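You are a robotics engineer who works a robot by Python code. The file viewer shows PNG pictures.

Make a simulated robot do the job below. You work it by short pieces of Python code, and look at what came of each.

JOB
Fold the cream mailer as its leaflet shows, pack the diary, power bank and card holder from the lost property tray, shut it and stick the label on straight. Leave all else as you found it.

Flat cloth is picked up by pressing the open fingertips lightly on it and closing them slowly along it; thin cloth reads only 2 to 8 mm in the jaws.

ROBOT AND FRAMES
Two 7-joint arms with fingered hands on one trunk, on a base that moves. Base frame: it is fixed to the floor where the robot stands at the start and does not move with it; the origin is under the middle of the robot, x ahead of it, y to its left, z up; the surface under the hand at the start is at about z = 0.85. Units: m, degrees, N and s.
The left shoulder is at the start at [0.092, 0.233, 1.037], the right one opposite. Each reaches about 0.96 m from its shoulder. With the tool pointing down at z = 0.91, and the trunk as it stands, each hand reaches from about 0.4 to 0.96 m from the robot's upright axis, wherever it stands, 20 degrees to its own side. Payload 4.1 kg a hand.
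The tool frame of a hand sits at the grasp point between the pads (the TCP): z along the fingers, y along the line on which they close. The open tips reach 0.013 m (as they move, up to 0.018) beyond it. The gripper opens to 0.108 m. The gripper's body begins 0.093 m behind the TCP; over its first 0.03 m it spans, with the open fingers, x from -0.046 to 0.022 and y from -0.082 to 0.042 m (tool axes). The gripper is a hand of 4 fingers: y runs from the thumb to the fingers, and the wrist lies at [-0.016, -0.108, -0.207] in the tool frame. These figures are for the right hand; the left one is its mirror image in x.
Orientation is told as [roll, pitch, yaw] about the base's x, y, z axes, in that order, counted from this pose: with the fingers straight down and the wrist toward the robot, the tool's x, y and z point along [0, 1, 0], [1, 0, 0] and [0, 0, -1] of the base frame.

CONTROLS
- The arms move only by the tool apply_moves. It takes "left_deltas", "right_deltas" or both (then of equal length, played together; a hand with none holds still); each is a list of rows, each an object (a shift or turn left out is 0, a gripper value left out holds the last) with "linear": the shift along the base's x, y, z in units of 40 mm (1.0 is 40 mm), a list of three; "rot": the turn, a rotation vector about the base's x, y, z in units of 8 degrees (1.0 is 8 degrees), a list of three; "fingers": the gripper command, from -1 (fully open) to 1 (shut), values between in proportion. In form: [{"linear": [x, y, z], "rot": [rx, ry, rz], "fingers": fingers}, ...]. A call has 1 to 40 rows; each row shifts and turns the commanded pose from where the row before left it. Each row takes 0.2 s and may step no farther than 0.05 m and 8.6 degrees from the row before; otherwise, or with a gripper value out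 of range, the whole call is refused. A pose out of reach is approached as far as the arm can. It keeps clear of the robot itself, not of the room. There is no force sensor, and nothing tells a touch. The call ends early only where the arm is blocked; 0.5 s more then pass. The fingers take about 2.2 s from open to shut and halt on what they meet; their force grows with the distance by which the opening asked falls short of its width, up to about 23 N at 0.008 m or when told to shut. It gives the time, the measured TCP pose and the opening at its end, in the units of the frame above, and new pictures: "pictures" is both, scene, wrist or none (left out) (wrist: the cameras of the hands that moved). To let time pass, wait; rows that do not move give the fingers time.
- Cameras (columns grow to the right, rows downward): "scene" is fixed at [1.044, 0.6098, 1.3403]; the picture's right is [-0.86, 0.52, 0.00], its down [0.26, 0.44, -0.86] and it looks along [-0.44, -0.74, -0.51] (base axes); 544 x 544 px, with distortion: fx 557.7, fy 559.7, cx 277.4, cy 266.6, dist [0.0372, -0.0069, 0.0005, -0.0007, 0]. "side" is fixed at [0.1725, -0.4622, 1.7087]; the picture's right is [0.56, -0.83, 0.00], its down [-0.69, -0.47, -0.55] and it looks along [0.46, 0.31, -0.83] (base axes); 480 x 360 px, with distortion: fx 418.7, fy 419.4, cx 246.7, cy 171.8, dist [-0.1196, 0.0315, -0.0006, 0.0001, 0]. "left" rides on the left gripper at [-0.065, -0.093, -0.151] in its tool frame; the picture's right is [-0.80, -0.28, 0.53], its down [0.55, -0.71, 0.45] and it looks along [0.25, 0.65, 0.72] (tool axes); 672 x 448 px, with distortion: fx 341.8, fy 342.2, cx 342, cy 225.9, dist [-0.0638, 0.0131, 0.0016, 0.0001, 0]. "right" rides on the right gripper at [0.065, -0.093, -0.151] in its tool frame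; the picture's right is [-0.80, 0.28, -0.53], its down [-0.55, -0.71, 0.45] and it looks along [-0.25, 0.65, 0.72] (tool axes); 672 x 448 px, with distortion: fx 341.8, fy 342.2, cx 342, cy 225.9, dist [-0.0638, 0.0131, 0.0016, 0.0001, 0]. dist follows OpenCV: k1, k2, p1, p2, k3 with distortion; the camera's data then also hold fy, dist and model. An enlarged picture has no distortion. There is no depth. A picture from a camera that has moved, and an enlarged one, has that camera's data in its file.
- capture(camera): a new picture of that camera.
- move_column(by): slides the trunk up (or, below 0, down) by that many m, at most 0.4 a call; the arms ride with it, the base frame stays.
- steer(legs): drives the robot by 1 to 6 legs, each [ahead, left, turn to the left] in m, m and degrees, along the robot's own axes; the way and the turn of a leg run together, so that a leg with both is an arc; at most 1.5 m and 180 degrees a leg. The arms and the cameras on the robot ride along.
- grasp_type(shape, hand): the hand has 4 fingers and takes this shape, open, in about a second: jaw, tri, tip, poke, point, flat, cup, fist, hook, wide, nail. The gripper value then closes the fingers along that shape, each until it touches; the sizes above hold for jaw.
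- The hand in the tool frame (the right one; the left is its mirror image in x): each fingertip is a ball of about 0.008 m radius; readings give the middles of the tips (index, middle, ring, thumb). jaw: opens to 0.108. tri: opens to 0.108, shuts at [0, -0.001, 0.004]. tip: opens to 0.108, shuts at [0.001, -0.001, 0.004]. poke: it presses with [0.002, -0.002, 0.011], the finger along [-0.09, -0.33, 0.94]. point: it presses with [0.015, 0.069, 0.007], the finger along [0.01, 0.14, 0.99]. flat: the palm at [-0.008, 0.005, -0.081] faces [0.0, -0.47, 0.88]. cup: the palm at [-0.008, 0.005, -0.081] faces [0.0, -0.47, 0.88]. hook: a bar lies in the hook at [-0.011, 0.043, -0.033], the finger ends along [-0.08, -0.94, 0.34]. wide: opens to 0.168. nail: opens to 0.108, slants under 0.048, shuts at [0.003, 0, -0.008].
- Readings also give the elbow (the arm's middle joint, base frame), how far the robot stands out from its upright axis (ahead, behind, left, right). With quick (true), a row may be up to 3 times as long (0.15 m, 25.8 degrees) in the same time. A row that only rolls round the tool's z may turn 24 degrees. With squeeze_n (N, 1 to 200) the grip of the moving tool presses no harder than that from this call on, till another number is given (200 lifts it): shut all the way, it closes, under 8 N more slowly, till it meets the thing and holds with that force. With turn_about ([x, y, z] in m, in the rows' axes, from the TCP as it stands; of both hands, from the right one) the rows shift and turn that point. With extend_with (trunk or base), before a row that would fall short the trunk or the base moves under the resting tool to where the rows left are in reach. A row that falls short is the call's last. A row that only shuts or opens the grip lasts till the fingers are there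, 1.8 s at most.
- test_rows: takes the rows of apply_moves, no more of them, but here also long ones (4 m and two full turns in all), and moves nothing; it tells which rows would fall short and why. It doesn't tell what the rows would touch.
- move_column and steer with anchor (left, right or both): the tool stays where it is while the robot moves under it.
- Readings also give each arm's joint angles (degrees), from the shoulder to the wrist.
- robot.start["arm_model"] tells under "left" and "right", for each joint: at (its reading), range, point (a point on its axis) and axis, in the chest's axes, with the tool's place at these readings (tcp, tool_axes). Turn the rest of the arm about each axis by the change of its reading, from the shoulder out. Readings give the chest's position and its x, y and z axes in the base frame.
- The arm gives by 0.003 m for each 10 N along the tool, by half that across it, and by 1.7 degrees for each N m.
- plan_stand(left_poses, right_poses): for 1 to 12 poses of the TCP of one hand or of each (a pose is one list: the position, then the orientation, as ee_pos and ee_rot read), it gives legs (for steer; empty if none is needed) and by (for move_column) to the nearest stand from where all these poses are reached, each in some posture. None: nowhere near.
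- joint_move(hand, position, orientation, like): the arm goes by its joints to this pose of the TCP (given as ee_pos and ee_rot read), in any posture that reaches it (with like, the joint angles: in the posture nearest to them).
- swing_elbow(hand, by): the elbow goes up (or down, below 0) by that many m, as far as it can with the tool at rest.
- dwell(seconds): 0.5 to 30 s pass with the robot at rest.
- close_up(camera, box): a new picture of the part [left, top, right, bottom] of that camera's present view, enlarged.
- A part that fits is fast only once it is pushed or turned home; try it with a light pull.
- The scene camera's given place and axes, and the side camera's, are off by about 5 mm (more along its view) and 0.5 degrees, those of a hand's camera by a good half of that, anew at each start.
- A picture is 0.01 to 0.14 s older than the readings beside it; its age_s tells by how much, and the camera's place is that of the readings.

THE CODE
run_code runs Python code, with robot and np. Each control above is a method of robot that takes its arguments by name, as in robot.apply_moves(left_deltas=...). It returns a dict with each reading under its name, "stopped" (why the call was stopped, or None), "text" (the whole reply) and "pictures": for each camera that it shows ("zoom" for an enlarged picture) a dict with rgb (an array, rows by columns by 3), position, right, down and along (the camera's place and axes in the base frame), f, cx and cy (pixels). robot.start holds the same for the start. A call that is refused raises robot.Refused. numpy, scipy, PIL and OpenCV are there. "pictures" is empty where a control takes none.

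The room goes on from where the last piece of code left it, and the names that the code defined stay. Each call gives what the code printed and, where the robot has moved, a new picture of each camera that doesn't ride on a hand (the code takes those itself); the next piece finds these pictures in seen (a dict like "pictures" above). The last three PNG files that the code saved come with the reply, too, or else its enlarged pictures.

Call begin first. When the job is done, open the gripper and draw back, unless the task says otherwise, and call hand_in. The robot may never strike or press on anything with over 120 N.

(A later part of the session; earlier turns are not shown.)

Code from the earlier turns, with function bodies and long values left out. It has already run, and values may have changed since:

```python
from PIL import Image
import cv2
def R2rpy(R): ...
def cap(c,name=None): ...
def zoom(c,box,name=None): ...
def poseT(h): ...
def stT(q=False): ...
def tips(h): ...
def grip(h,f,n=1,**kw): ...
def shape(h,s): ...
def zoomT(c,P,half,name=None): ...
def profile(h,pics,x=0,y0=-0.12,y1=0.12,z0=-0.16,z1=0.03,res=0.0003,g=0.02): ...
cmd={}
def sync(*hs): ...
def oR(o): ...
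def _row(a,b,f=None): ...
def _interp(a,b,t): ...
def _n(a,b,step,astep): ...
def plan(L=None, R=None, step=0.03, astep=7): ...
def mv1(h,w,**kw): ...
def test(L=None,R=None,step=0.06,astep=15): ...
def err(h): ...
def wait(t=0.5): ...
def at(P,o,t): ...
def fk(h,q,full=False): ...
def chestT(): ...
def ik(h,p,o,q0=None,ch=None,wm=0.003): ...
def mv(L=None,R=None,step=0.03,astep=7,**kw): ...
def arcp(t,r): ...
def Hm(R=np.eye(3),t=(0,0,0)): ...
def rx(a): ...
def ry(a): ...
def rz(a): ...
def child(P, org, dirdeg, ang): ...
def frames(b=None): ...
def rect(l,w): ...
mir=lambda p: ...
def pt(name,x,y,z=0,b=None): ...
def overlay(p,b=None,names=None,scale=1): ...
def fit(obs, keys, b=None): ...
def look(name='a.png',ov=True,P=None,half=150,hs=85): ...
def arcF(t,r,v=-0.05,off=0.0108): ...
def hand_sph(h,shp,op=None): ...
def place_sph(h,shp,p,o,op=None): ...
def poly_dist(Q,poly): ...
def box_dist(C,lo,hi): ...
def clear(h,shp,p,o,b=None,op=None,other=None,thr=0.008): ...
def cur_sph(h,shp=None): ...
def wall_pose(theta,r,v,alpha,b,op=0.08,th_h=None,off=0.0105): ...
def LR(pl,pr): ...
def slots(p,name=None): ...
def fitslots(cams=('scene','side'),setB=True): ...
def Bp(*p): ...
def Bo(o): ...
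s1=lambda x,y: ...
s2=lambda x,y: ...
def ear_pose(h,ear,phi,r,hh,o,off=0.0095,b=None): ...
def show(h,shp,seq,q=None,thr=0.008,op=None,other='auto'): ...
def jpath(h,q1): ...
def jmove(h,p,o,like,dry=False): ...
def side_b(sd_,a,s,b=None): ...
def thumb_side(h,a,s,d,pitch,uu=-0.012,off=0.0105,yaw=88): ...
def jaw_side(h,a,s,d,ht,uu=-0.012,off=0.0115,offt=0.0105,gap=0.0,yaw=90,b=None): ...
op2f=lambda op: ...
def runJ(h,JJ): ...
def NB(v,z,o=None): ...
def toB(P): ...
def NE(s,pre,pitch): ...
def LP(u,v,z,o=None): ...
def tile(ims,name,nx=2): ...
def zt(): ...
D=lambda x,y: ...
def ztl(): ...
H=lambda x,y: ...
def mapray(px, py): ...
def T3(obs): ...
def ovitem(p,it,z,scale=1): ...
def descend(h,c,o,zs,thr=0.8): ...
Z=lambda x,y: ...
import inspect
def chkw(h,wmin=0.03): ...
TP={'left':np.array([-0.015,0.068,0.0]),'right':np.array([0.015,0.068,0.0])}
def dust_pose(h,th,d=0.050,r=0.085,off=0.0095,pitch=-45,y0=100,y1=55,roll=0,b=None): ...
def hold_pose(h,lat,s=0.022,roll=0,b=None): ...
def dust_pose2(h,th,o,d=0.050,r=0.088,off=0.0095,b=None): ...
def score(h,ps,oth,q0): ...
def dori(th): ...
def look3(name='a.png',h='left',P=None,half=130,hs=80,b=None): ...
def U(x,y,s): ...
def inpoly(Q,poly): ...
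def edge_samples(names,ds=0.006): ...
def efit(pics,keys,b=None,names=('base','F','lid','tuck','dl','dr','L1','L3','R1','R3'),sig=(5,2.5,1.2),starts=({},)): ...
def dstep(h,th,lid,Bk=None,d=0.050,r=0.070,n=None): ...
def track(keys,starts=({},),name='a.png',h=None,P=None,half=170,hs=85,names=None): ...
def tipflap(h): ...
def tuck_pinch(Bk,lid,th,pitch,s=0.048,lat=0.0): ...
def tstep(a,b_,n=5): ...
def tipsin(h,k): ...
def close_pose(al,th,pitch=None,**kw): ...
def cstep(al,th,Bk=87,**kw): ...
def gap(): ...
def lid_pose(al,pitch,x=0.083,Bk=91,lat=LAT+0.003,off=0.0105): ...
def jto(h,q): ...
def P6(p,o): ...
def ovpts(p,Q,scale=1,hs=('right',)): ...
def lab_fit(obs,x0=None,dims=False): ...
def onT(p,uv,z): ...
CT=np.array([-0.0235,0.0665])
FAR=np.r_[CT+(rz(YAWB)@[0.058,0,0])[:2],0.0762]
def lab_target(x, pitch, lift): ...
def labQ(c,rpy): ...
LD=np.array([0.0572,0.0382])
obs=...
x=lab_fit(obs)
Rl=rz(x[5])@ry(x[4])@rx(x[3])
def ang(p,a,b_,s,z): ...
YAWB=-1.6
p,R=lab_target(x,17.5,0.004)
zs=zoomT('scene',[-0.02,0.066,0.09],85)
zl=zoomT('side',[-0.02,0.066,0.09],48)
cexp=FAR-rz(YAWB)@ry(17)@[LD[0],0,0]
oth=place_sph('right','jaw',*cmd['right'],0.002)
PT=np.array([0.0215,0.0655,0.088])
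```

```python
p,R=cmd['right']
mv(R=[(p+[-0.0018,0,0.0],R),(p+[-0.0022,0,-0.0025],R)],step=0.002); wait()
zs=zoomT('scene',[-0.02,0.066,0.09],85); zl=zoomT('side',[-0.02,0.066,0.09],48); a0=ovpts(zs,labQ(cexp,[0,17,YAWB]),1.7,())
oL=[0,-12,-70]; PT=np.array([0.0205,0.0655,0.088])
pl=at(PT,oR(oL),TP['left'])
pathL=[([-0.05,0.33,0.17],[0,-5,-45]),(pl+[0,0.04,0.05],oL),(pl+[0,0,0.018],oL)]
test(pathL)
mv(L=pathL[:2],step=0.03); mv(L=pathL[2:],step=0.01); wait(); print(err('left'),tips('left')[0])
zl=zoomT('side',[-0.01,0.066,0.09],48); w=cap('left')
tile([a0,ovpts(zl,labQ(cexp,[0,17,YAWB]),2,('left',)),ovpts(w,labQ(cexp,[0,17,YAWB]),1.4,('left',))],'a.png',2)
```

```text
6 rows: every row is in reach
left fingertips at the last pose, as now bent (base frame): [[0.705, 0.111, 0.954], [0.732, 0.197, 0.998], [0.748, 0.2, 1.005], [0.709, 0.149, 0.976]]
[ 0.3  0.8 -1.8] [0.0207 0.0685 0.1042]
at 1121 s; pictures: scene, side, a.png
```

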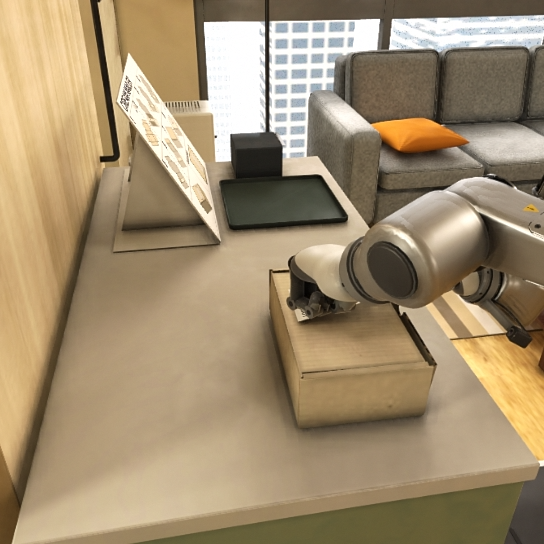

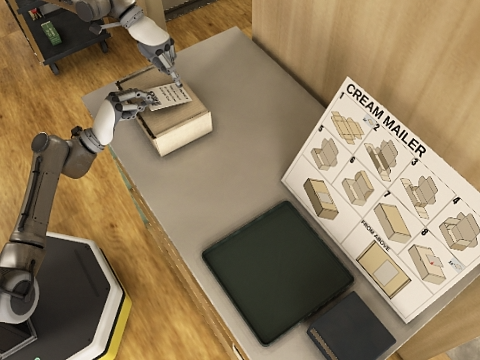

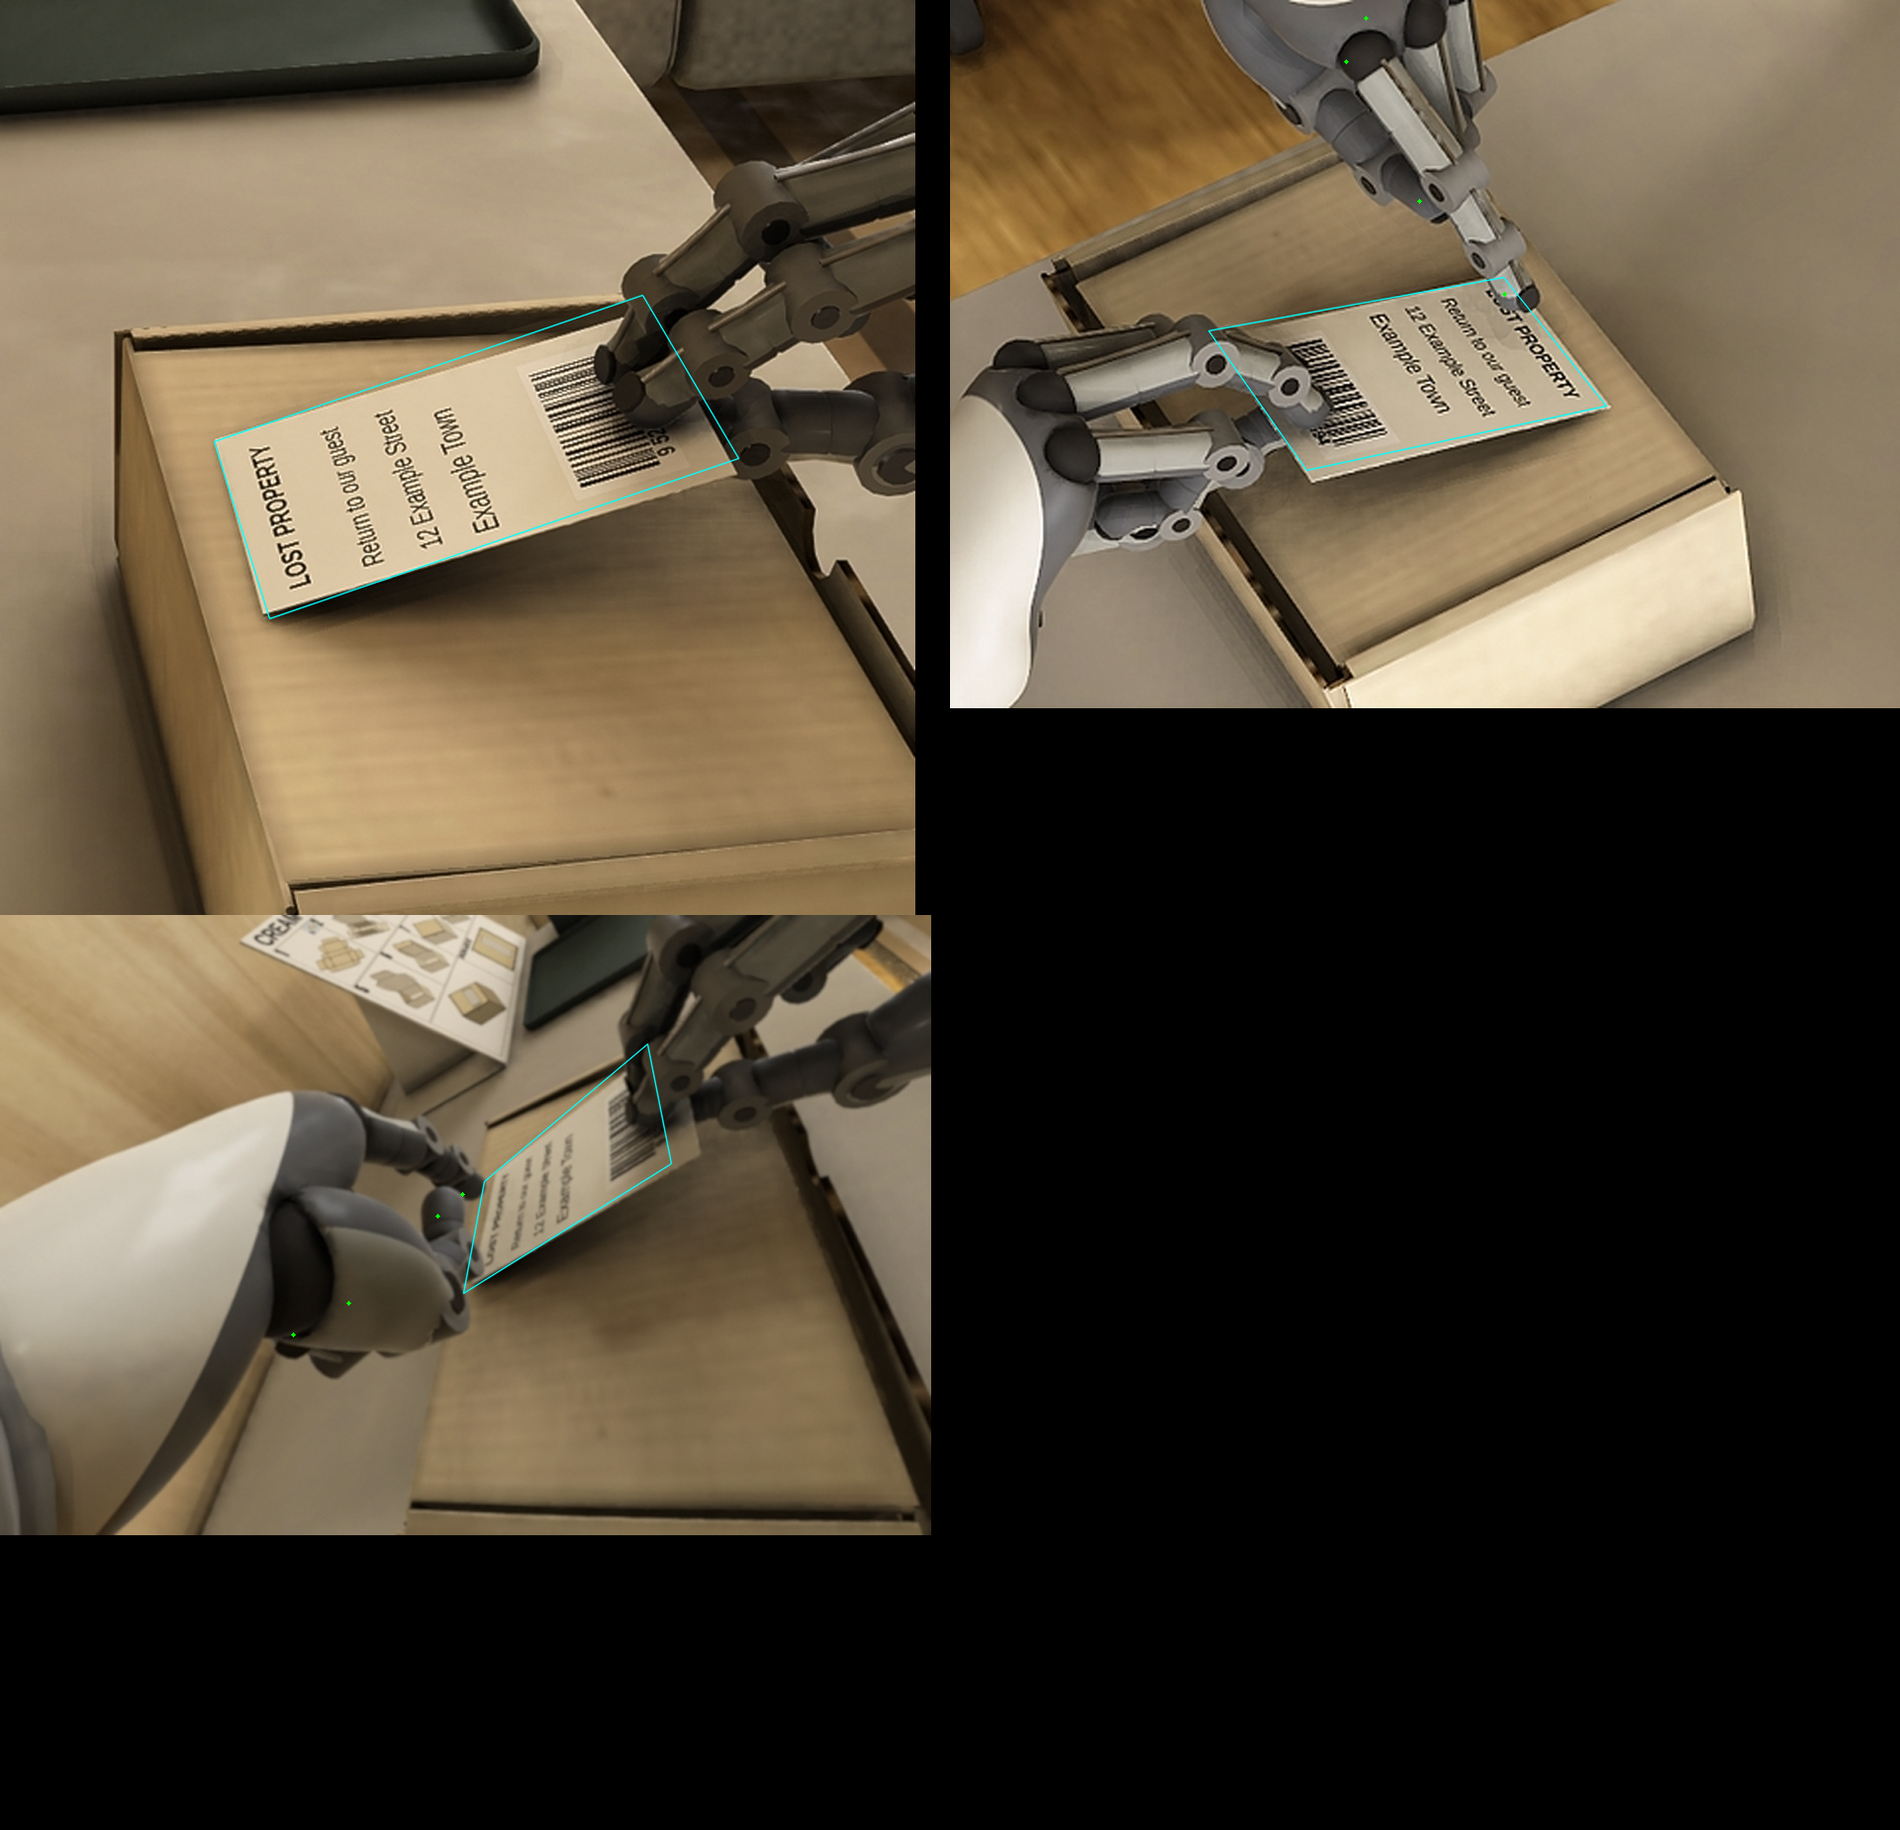

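```python
stT(1)
print(cmd)
print(tips('right')); print(tips('left'))
print(PT, pl, oL, FAR, CT, YAWB)
ims=[zoomT('side',(-0.02,0.066,0.08),0.11), zoomT('right',(-0.02,0.066,0.08),0.09), zoomT('left',(-0.02,0.066,0.08),0.09), zoomT('scene',(-0.02,0.066,0.08),0.12)]
import inspect
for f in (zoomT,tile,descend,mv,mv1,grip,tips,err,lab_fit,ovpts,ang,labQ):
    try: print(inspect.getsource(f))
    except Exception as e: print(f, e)
```

```text
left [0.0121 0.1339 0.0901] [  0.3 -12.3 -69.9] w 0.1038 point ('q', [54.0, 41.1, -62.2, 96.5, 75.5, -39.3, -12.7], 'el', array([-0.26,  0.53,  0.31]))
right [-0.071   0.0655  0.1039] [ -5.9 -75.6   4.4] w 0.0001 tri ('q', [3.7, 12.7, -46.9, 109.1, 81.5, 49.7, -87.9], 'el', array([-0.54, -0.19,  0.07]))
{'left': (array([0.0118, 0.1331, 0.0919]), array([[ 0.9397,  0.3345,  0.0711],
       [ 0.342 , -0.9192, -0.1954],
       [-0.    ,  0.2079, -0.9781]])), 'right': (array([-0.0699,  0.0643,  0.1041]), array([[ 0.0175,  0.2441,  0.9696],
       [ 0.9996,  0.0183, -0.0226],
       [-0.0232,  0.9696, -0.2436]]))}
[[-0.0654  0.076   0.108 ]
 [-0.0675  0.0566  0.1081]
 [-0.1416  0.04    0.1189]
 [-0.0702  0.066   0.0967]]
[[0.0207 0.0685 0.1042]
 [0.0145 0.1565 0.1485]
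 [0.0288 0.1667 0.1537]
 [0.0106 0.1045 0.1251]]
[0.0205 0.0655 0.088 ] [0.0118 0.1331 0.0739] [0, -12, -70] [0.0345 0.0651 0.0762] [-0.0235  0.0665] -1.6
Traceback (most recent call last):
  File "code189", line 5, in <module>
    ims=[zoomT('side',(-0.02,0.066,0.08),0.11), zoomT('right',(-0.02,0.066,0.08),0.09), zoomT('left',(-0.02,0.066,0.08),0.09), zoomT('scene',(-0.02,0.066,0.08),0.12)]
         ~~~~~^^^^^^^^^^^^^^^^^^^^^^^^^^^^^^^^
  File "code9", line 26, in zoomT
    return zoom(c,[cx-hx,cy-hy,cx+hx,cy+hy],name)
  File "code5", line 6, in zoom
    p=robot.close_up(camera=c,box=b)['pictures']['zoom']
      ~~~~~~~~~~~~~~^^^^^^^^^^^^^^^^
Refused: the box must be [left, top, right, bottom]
at 1121 s; pictures: none, as the robot has not moved
```

```python
Pz=(-0.02,0.066,0.08)
ims=[zoomT('side',Pz,45), zoomT('right',Pz,200), zoomT('left',Pz,200), zoomT('scene',Pz,90)]
print([i['rgb'].shape for i in ims])
tile([i['rgb'] for i in ims],'a.png',2)
```

```text
[(358, 480, 3), (448, 672, 3), (448, 672, 3), (544, 544, 3)]
at 1121 s; pictures: a.png
```

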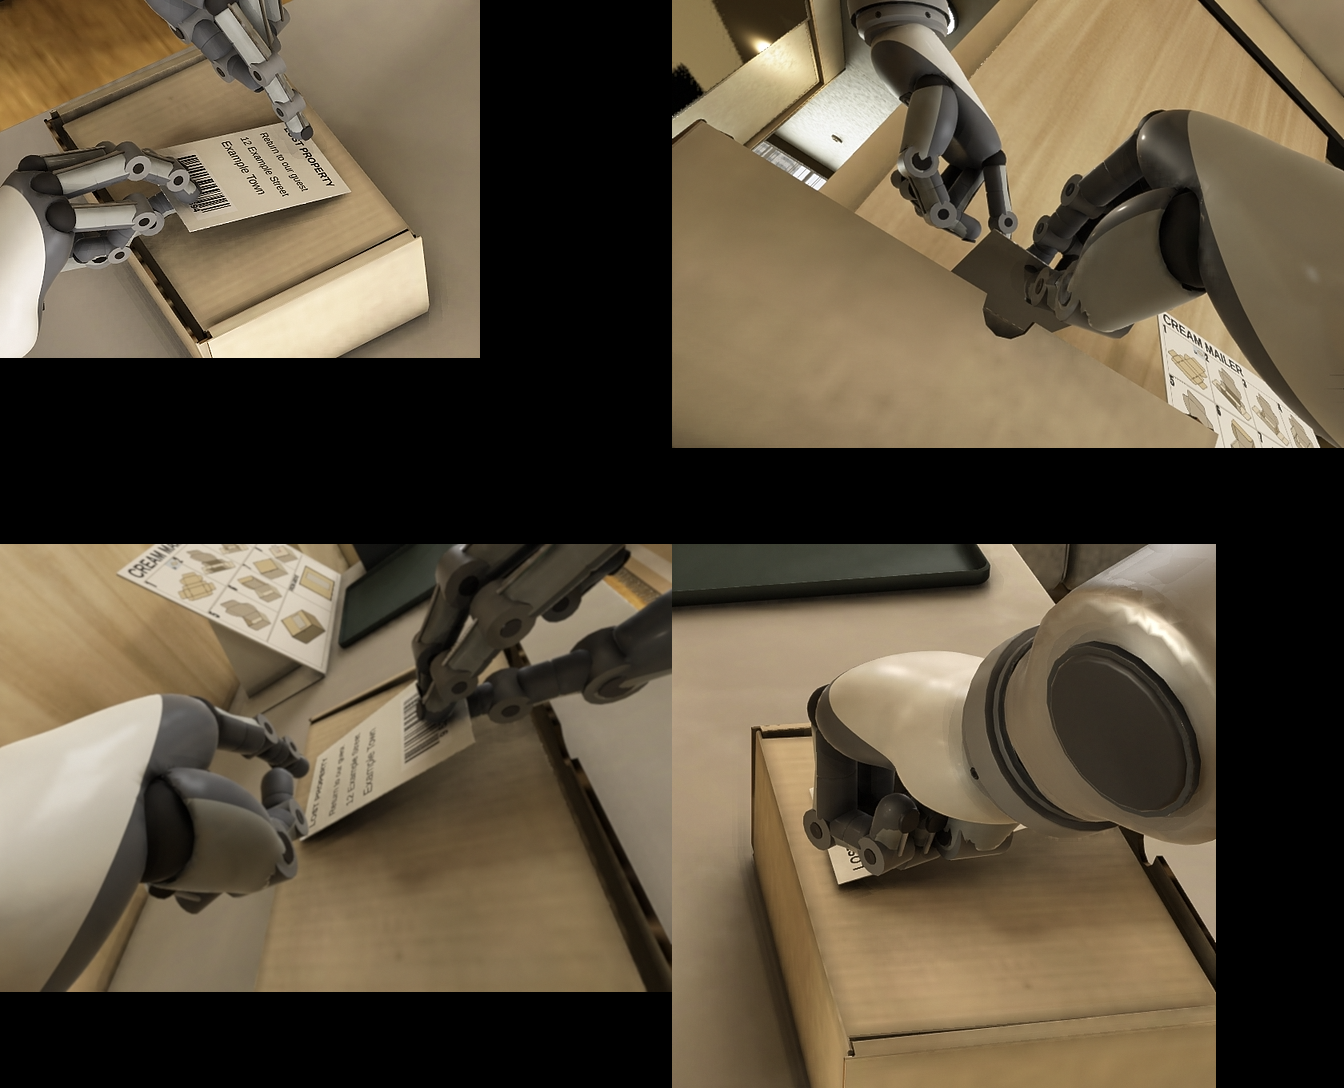

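```python
a=zoom('left',[255,40,365,140])
p=cap('side'); q=cap('scene')
tile([a['rgb'],p['rgb'],q['rgb']],'a.png',2)
import os; print([f for f in os.listdir('.') if f.endswith('.png')])
```

```text
['leaflet.png', 't.png', 'a.png', 'c.png', 'l.png', 'b.png']
at 1121 s; pictures: a.png
```

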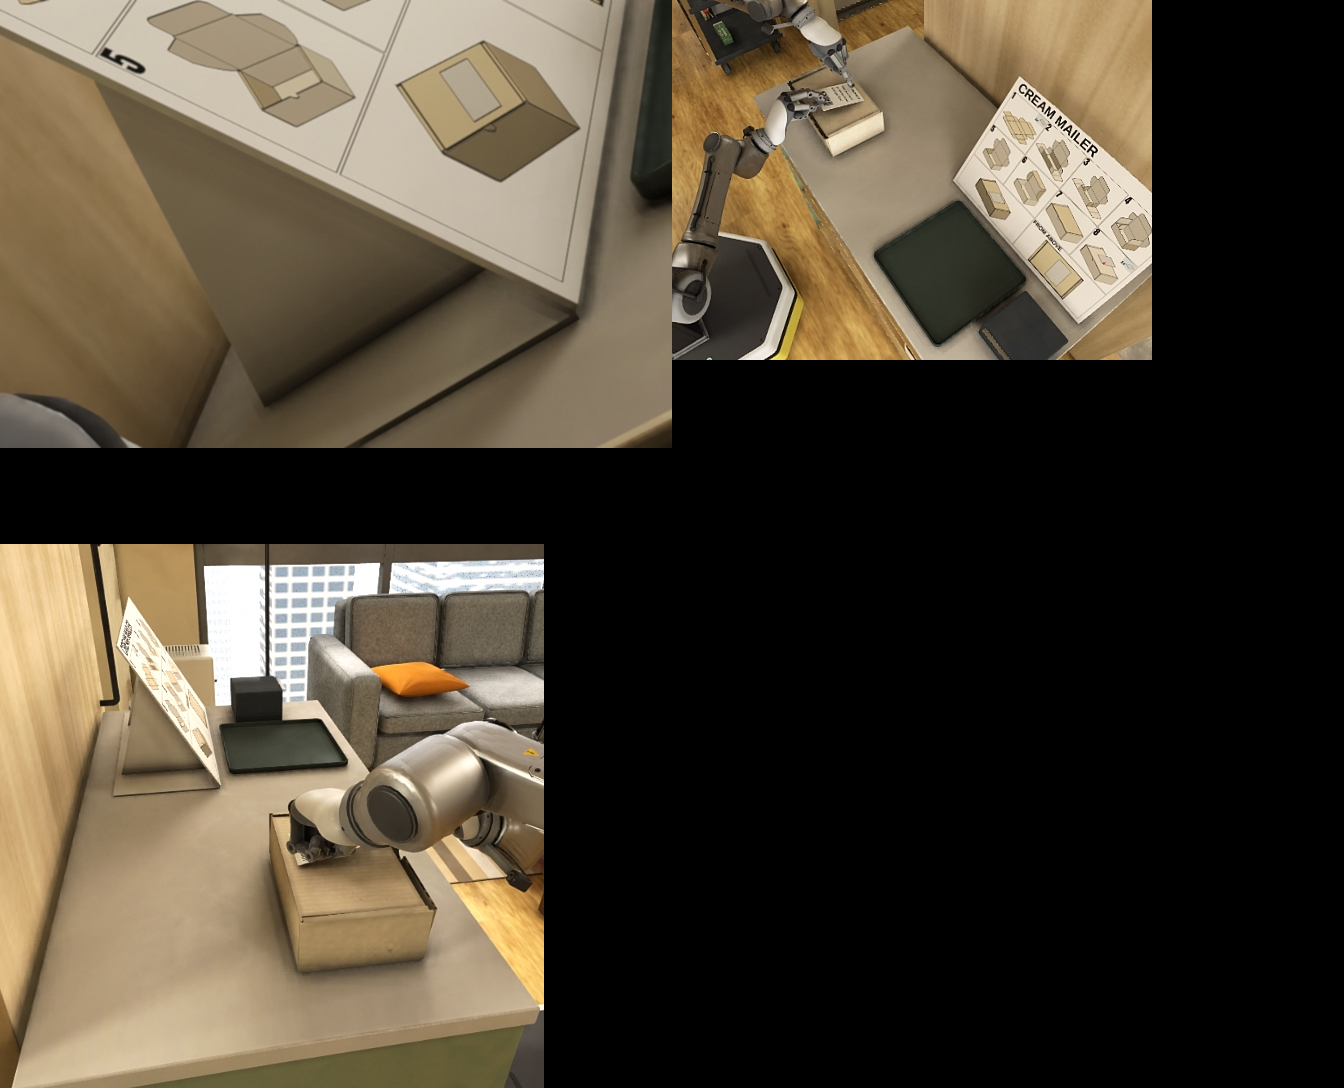

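View leaflet.png

```text
The path leaflet.png is not an absolute path, it should start with `/`. Maybe you meant /leaflet.png?
```

```python
a=zoom('side',[345,225,455,307]); b=zoom('side',[285,165,365,225])
tile([cv2.resize(a['rgb'],None,fx=2,fy=2,interpolation=cv2.INTER_CUBIC),cv2.resize(b['rgb'],None,fx=2,fy=2,interpolation=cv2.INTER_CUBIC)],'a.png',2)
print(os.getcwd())
Image.open('leaflet.png').save('b.png')
```

```text
/workdir/runs/start0
at 1121 s; pictures: a.png, b.png
```

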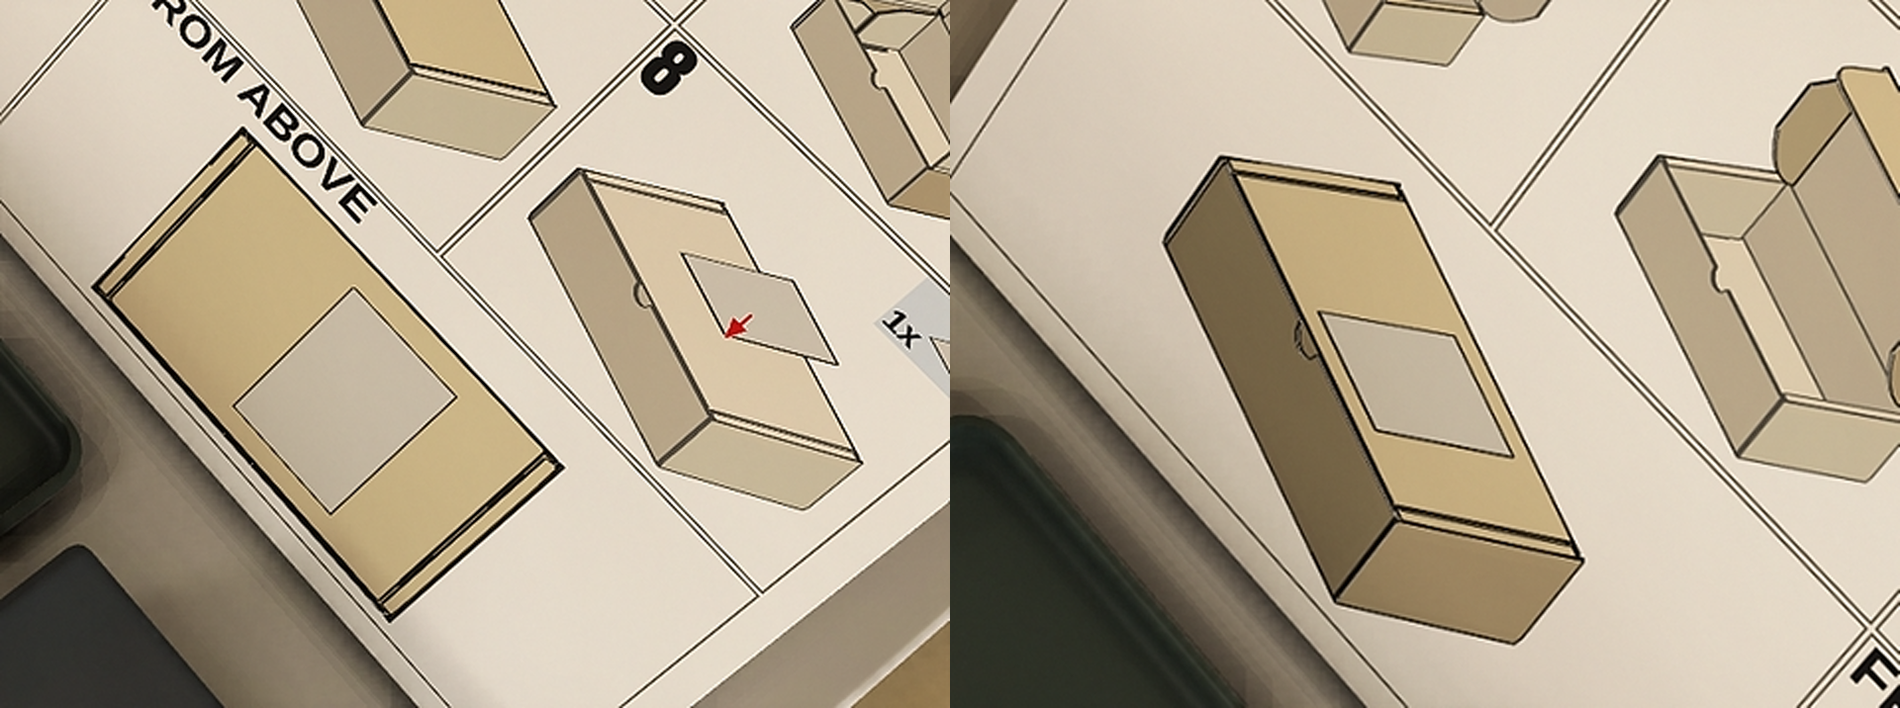

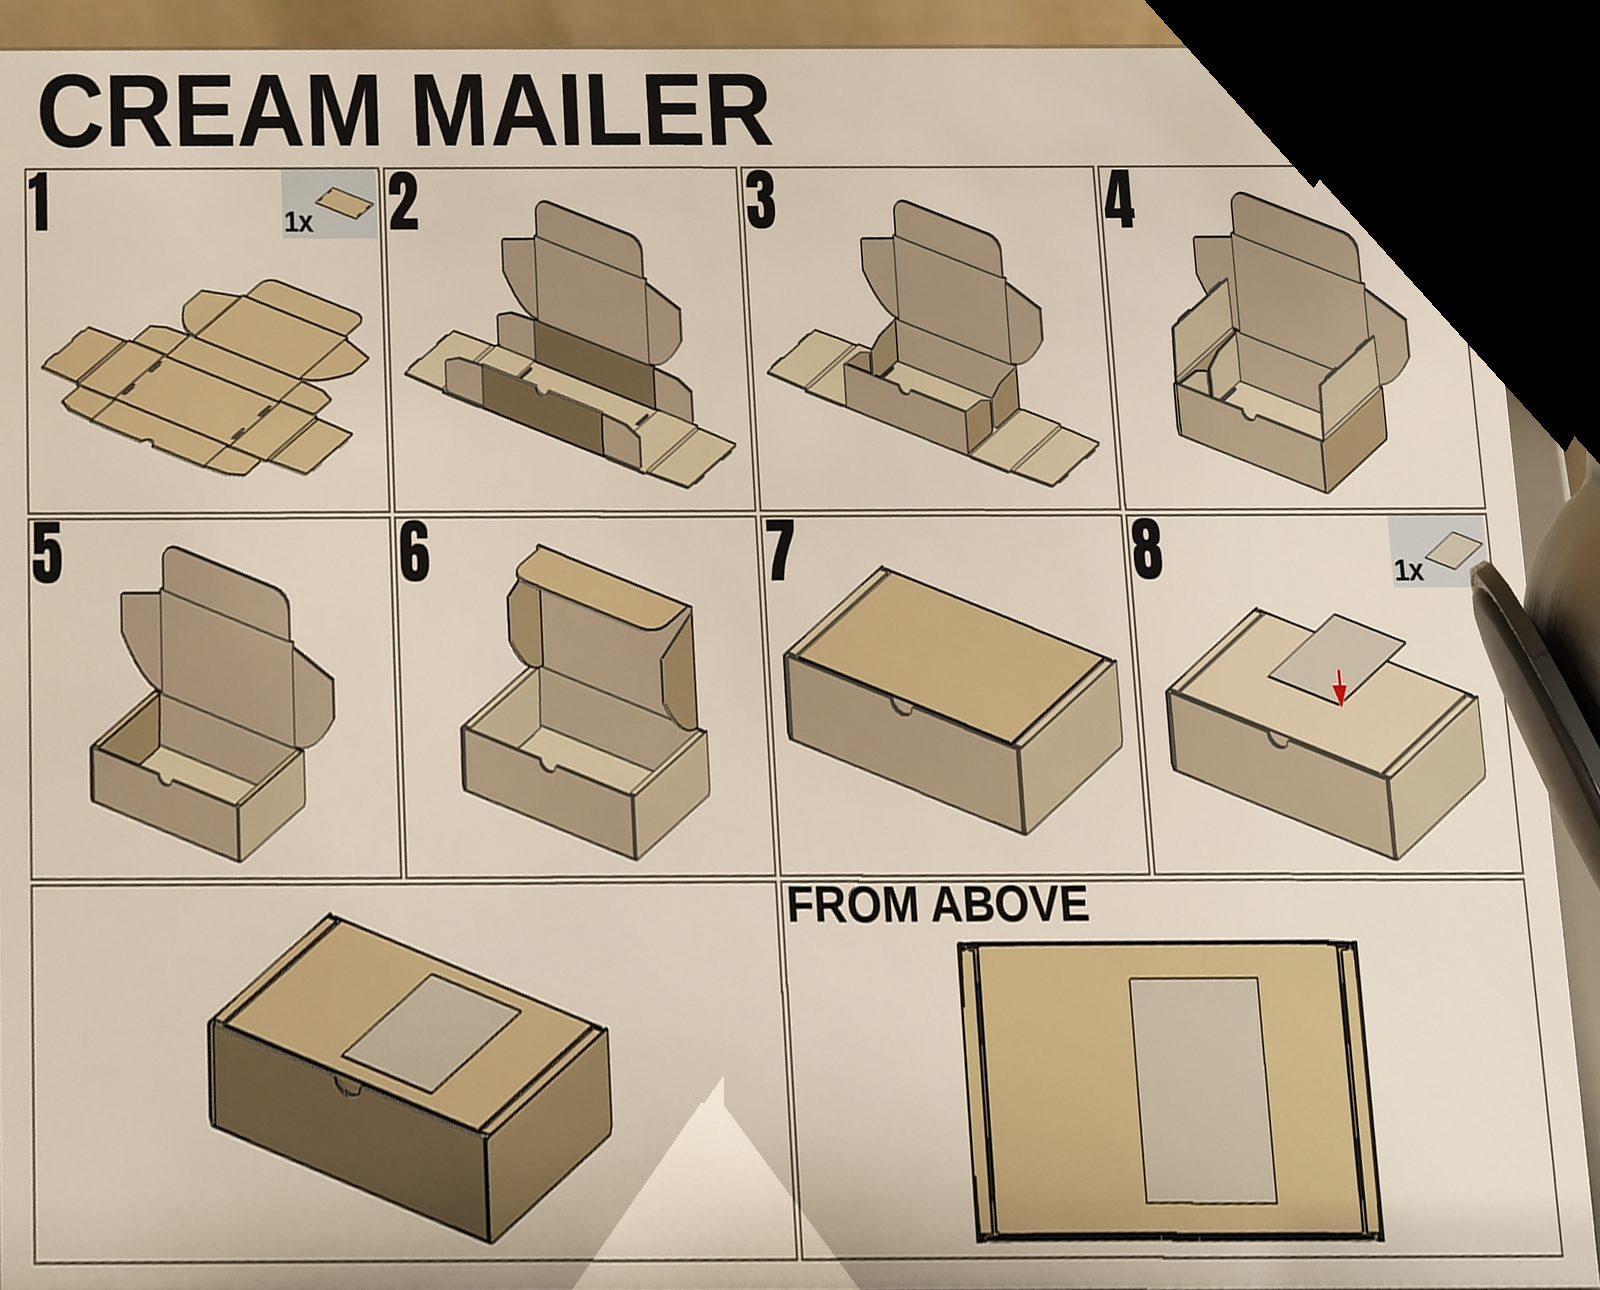

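```python
PT=np.array([0.0195,0.0645,0.088]); pl=at(PT,oL,TP['left']) if False else PT-oR(oL)@np.array(TP['left'])
print(pl)
for dz in (0.008,0.004,0.002,0.0,-0.002):
    mv(L=[(pl+[0,0,dz],oL)],step=0.005); wait(); print(dz,err('left'),tips('left')[0],err('right'))
ims=[zoomT('side',Pz,40), zoomT('right',Pz,120), zoomT('left',Pz,150), zoomT('scene',Pz,70)]
tile([i['rgb'] for i in ims],'a.png',2)
```

```text
[0.0108 0.1321 0.0739]
0.008 [ 1.4  0.6 -1.7] [0.0207 0.0672 0.0941] [-1.1  1.2 -0.2]
0.004 [ 1.5  1.3 -1.3] [0.0207 0.068  0.0905] [-1.1  1.2 -0.2]
0.002 [ 0.7 -0.  -1.2] [0.0199 0.0666 0.0886] [-1.1  1.2 -0.2]
0.0 [ 0.5  0.1 -1.7] [0.02   0.0668 0.0862] [-1.1  1.2 -0.2]
-0.002 [ 1.7  0.8 -1.5] [0.0224 0.0644 0.0853] [-1.1  1.2 -0.2]
at 1127 s; pictures: scene, side, a.png
```

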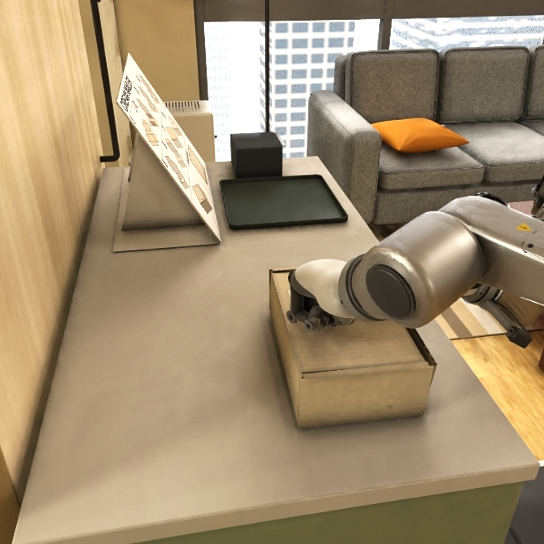

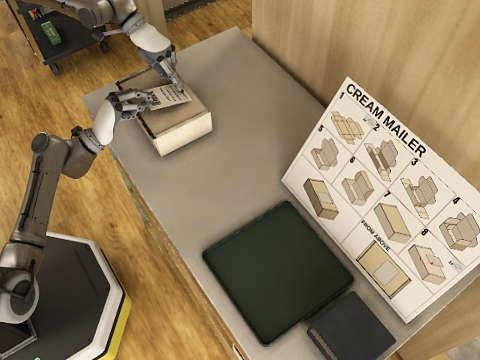

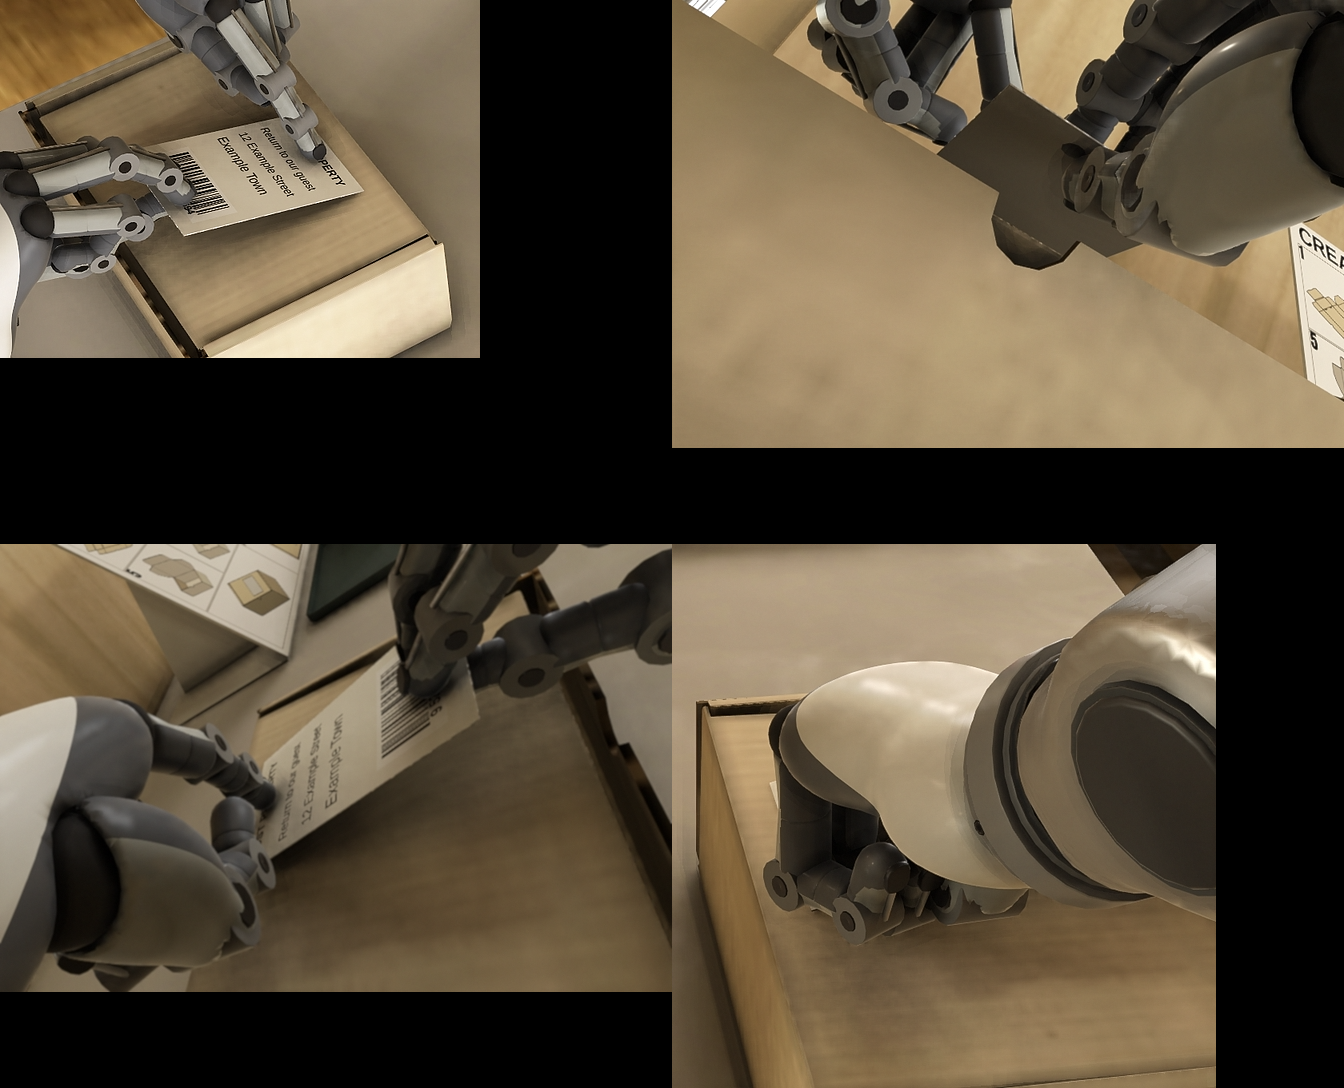

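```python
mv(L=[(pl+[0,0,-0.0035],oL)],step=0.005); wait(); print(err('left'),tips('left')[0],err('right'))
zs=zoomT('side',Pz,30)
Q=labQ(np.array([FAR[0]-0.0572*np.cos(np.radians(15.5)),0.0666,FAR[2]+0.0572*np.sin(np.radians(15.5))]),(0,15.5,YAWB))
Image.fromarray(ovpts(zs,Q,3,('right','left'))).save('a.png')
print(LD)
```

```text
[ 1.9  0.7 -0.5] [0.0218 0.0646 0.0843] [-1.2  1.3 -0.2]
[0.0572 0.0382]
at 1129 s; pictures: scene, side, a.png
```

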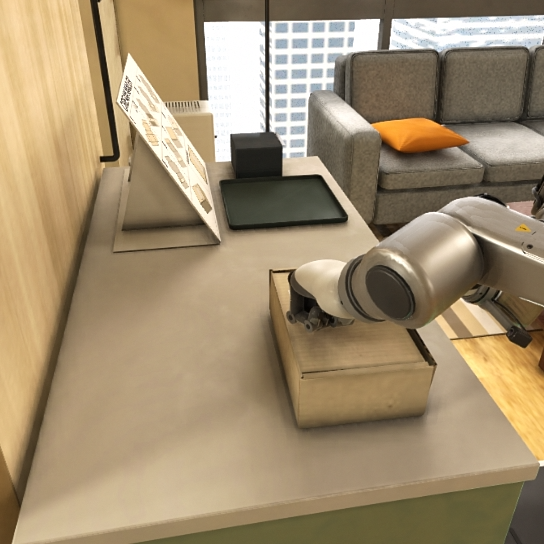

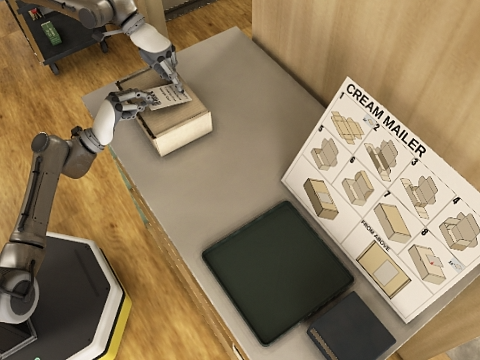

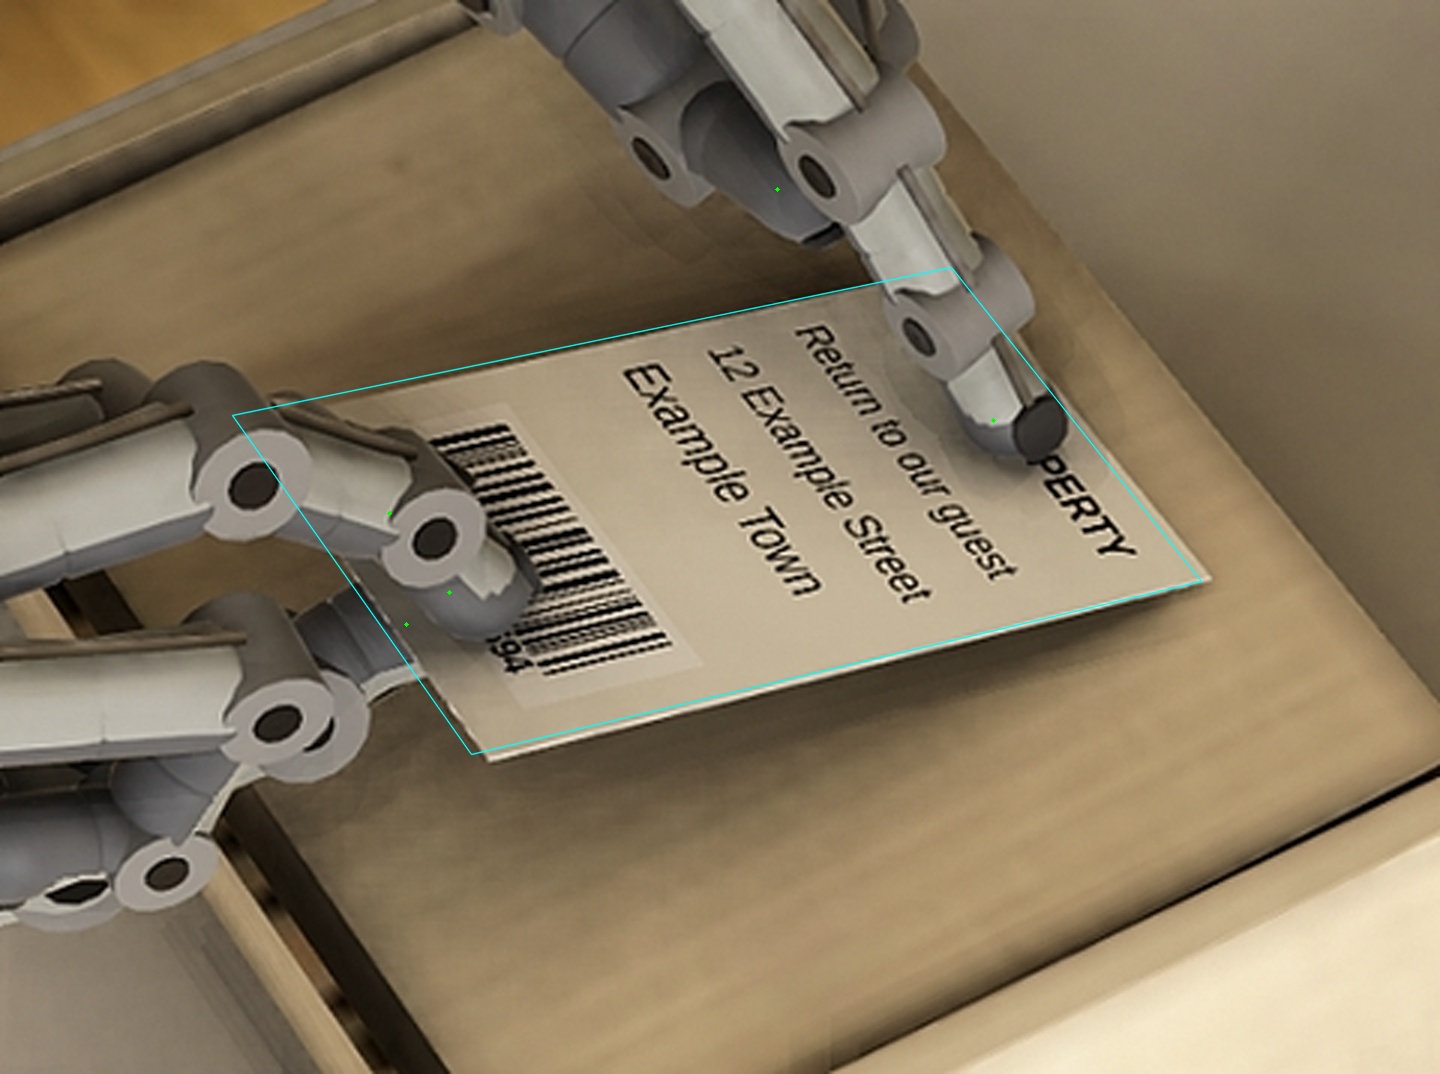

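```python
mv(L=[(pl+[0,0,-0.005],oL)],step=0.005); wait(); print(err('left'),tips('left')[0],err('right'))
grip('right',op2f(0.007),3); wait(); print(tips('right')); stT(1)
print(err('left'),tips('left')[0])
zs=zoomT('side',Pz,30); zl=zoomT('left',Pz,150); zr=zoomT('right',Pz,120)
tile([ovpts(zs,Q,2,('right','left')),zl['rgb'],zr['rgb']],'a.png',2)
```

```text
[0.1 0.6 1.5] [0.0202 0.0663 0.0869] [-1.3  1.2 -0.2]
[[-0.0641  0.0748  0.1127]
 [-0.0653  0.0557  0.1126]
 [-0.1416  0.0399  0.1189]
 [-0.0705  0.0665  0.0921]]
left [0.0108 0.1327 0.0704] [  0.2 -12.8 -69.8] w 0.1038 point ('q', [52.5, 39.9, -62.6, 94.7, 75.2, -37.7, -14.5], 'el', array([-0.27,  0.52,  0.29]))
right [-0.0711  0.0654  0.1039] [ -5.9 -75.6   4.4] w 0.0065 tri ('q', [3.8, 12.7, -46.9, 109.1, 81.5, 49.7, -87.9], 'el', array([-0.54, -0.19,  0.07]))
[-0.   0.5  1.5] [0.0193 0.0656 0.0854]
at 1132 s; pictures: scene, side, a.png
```

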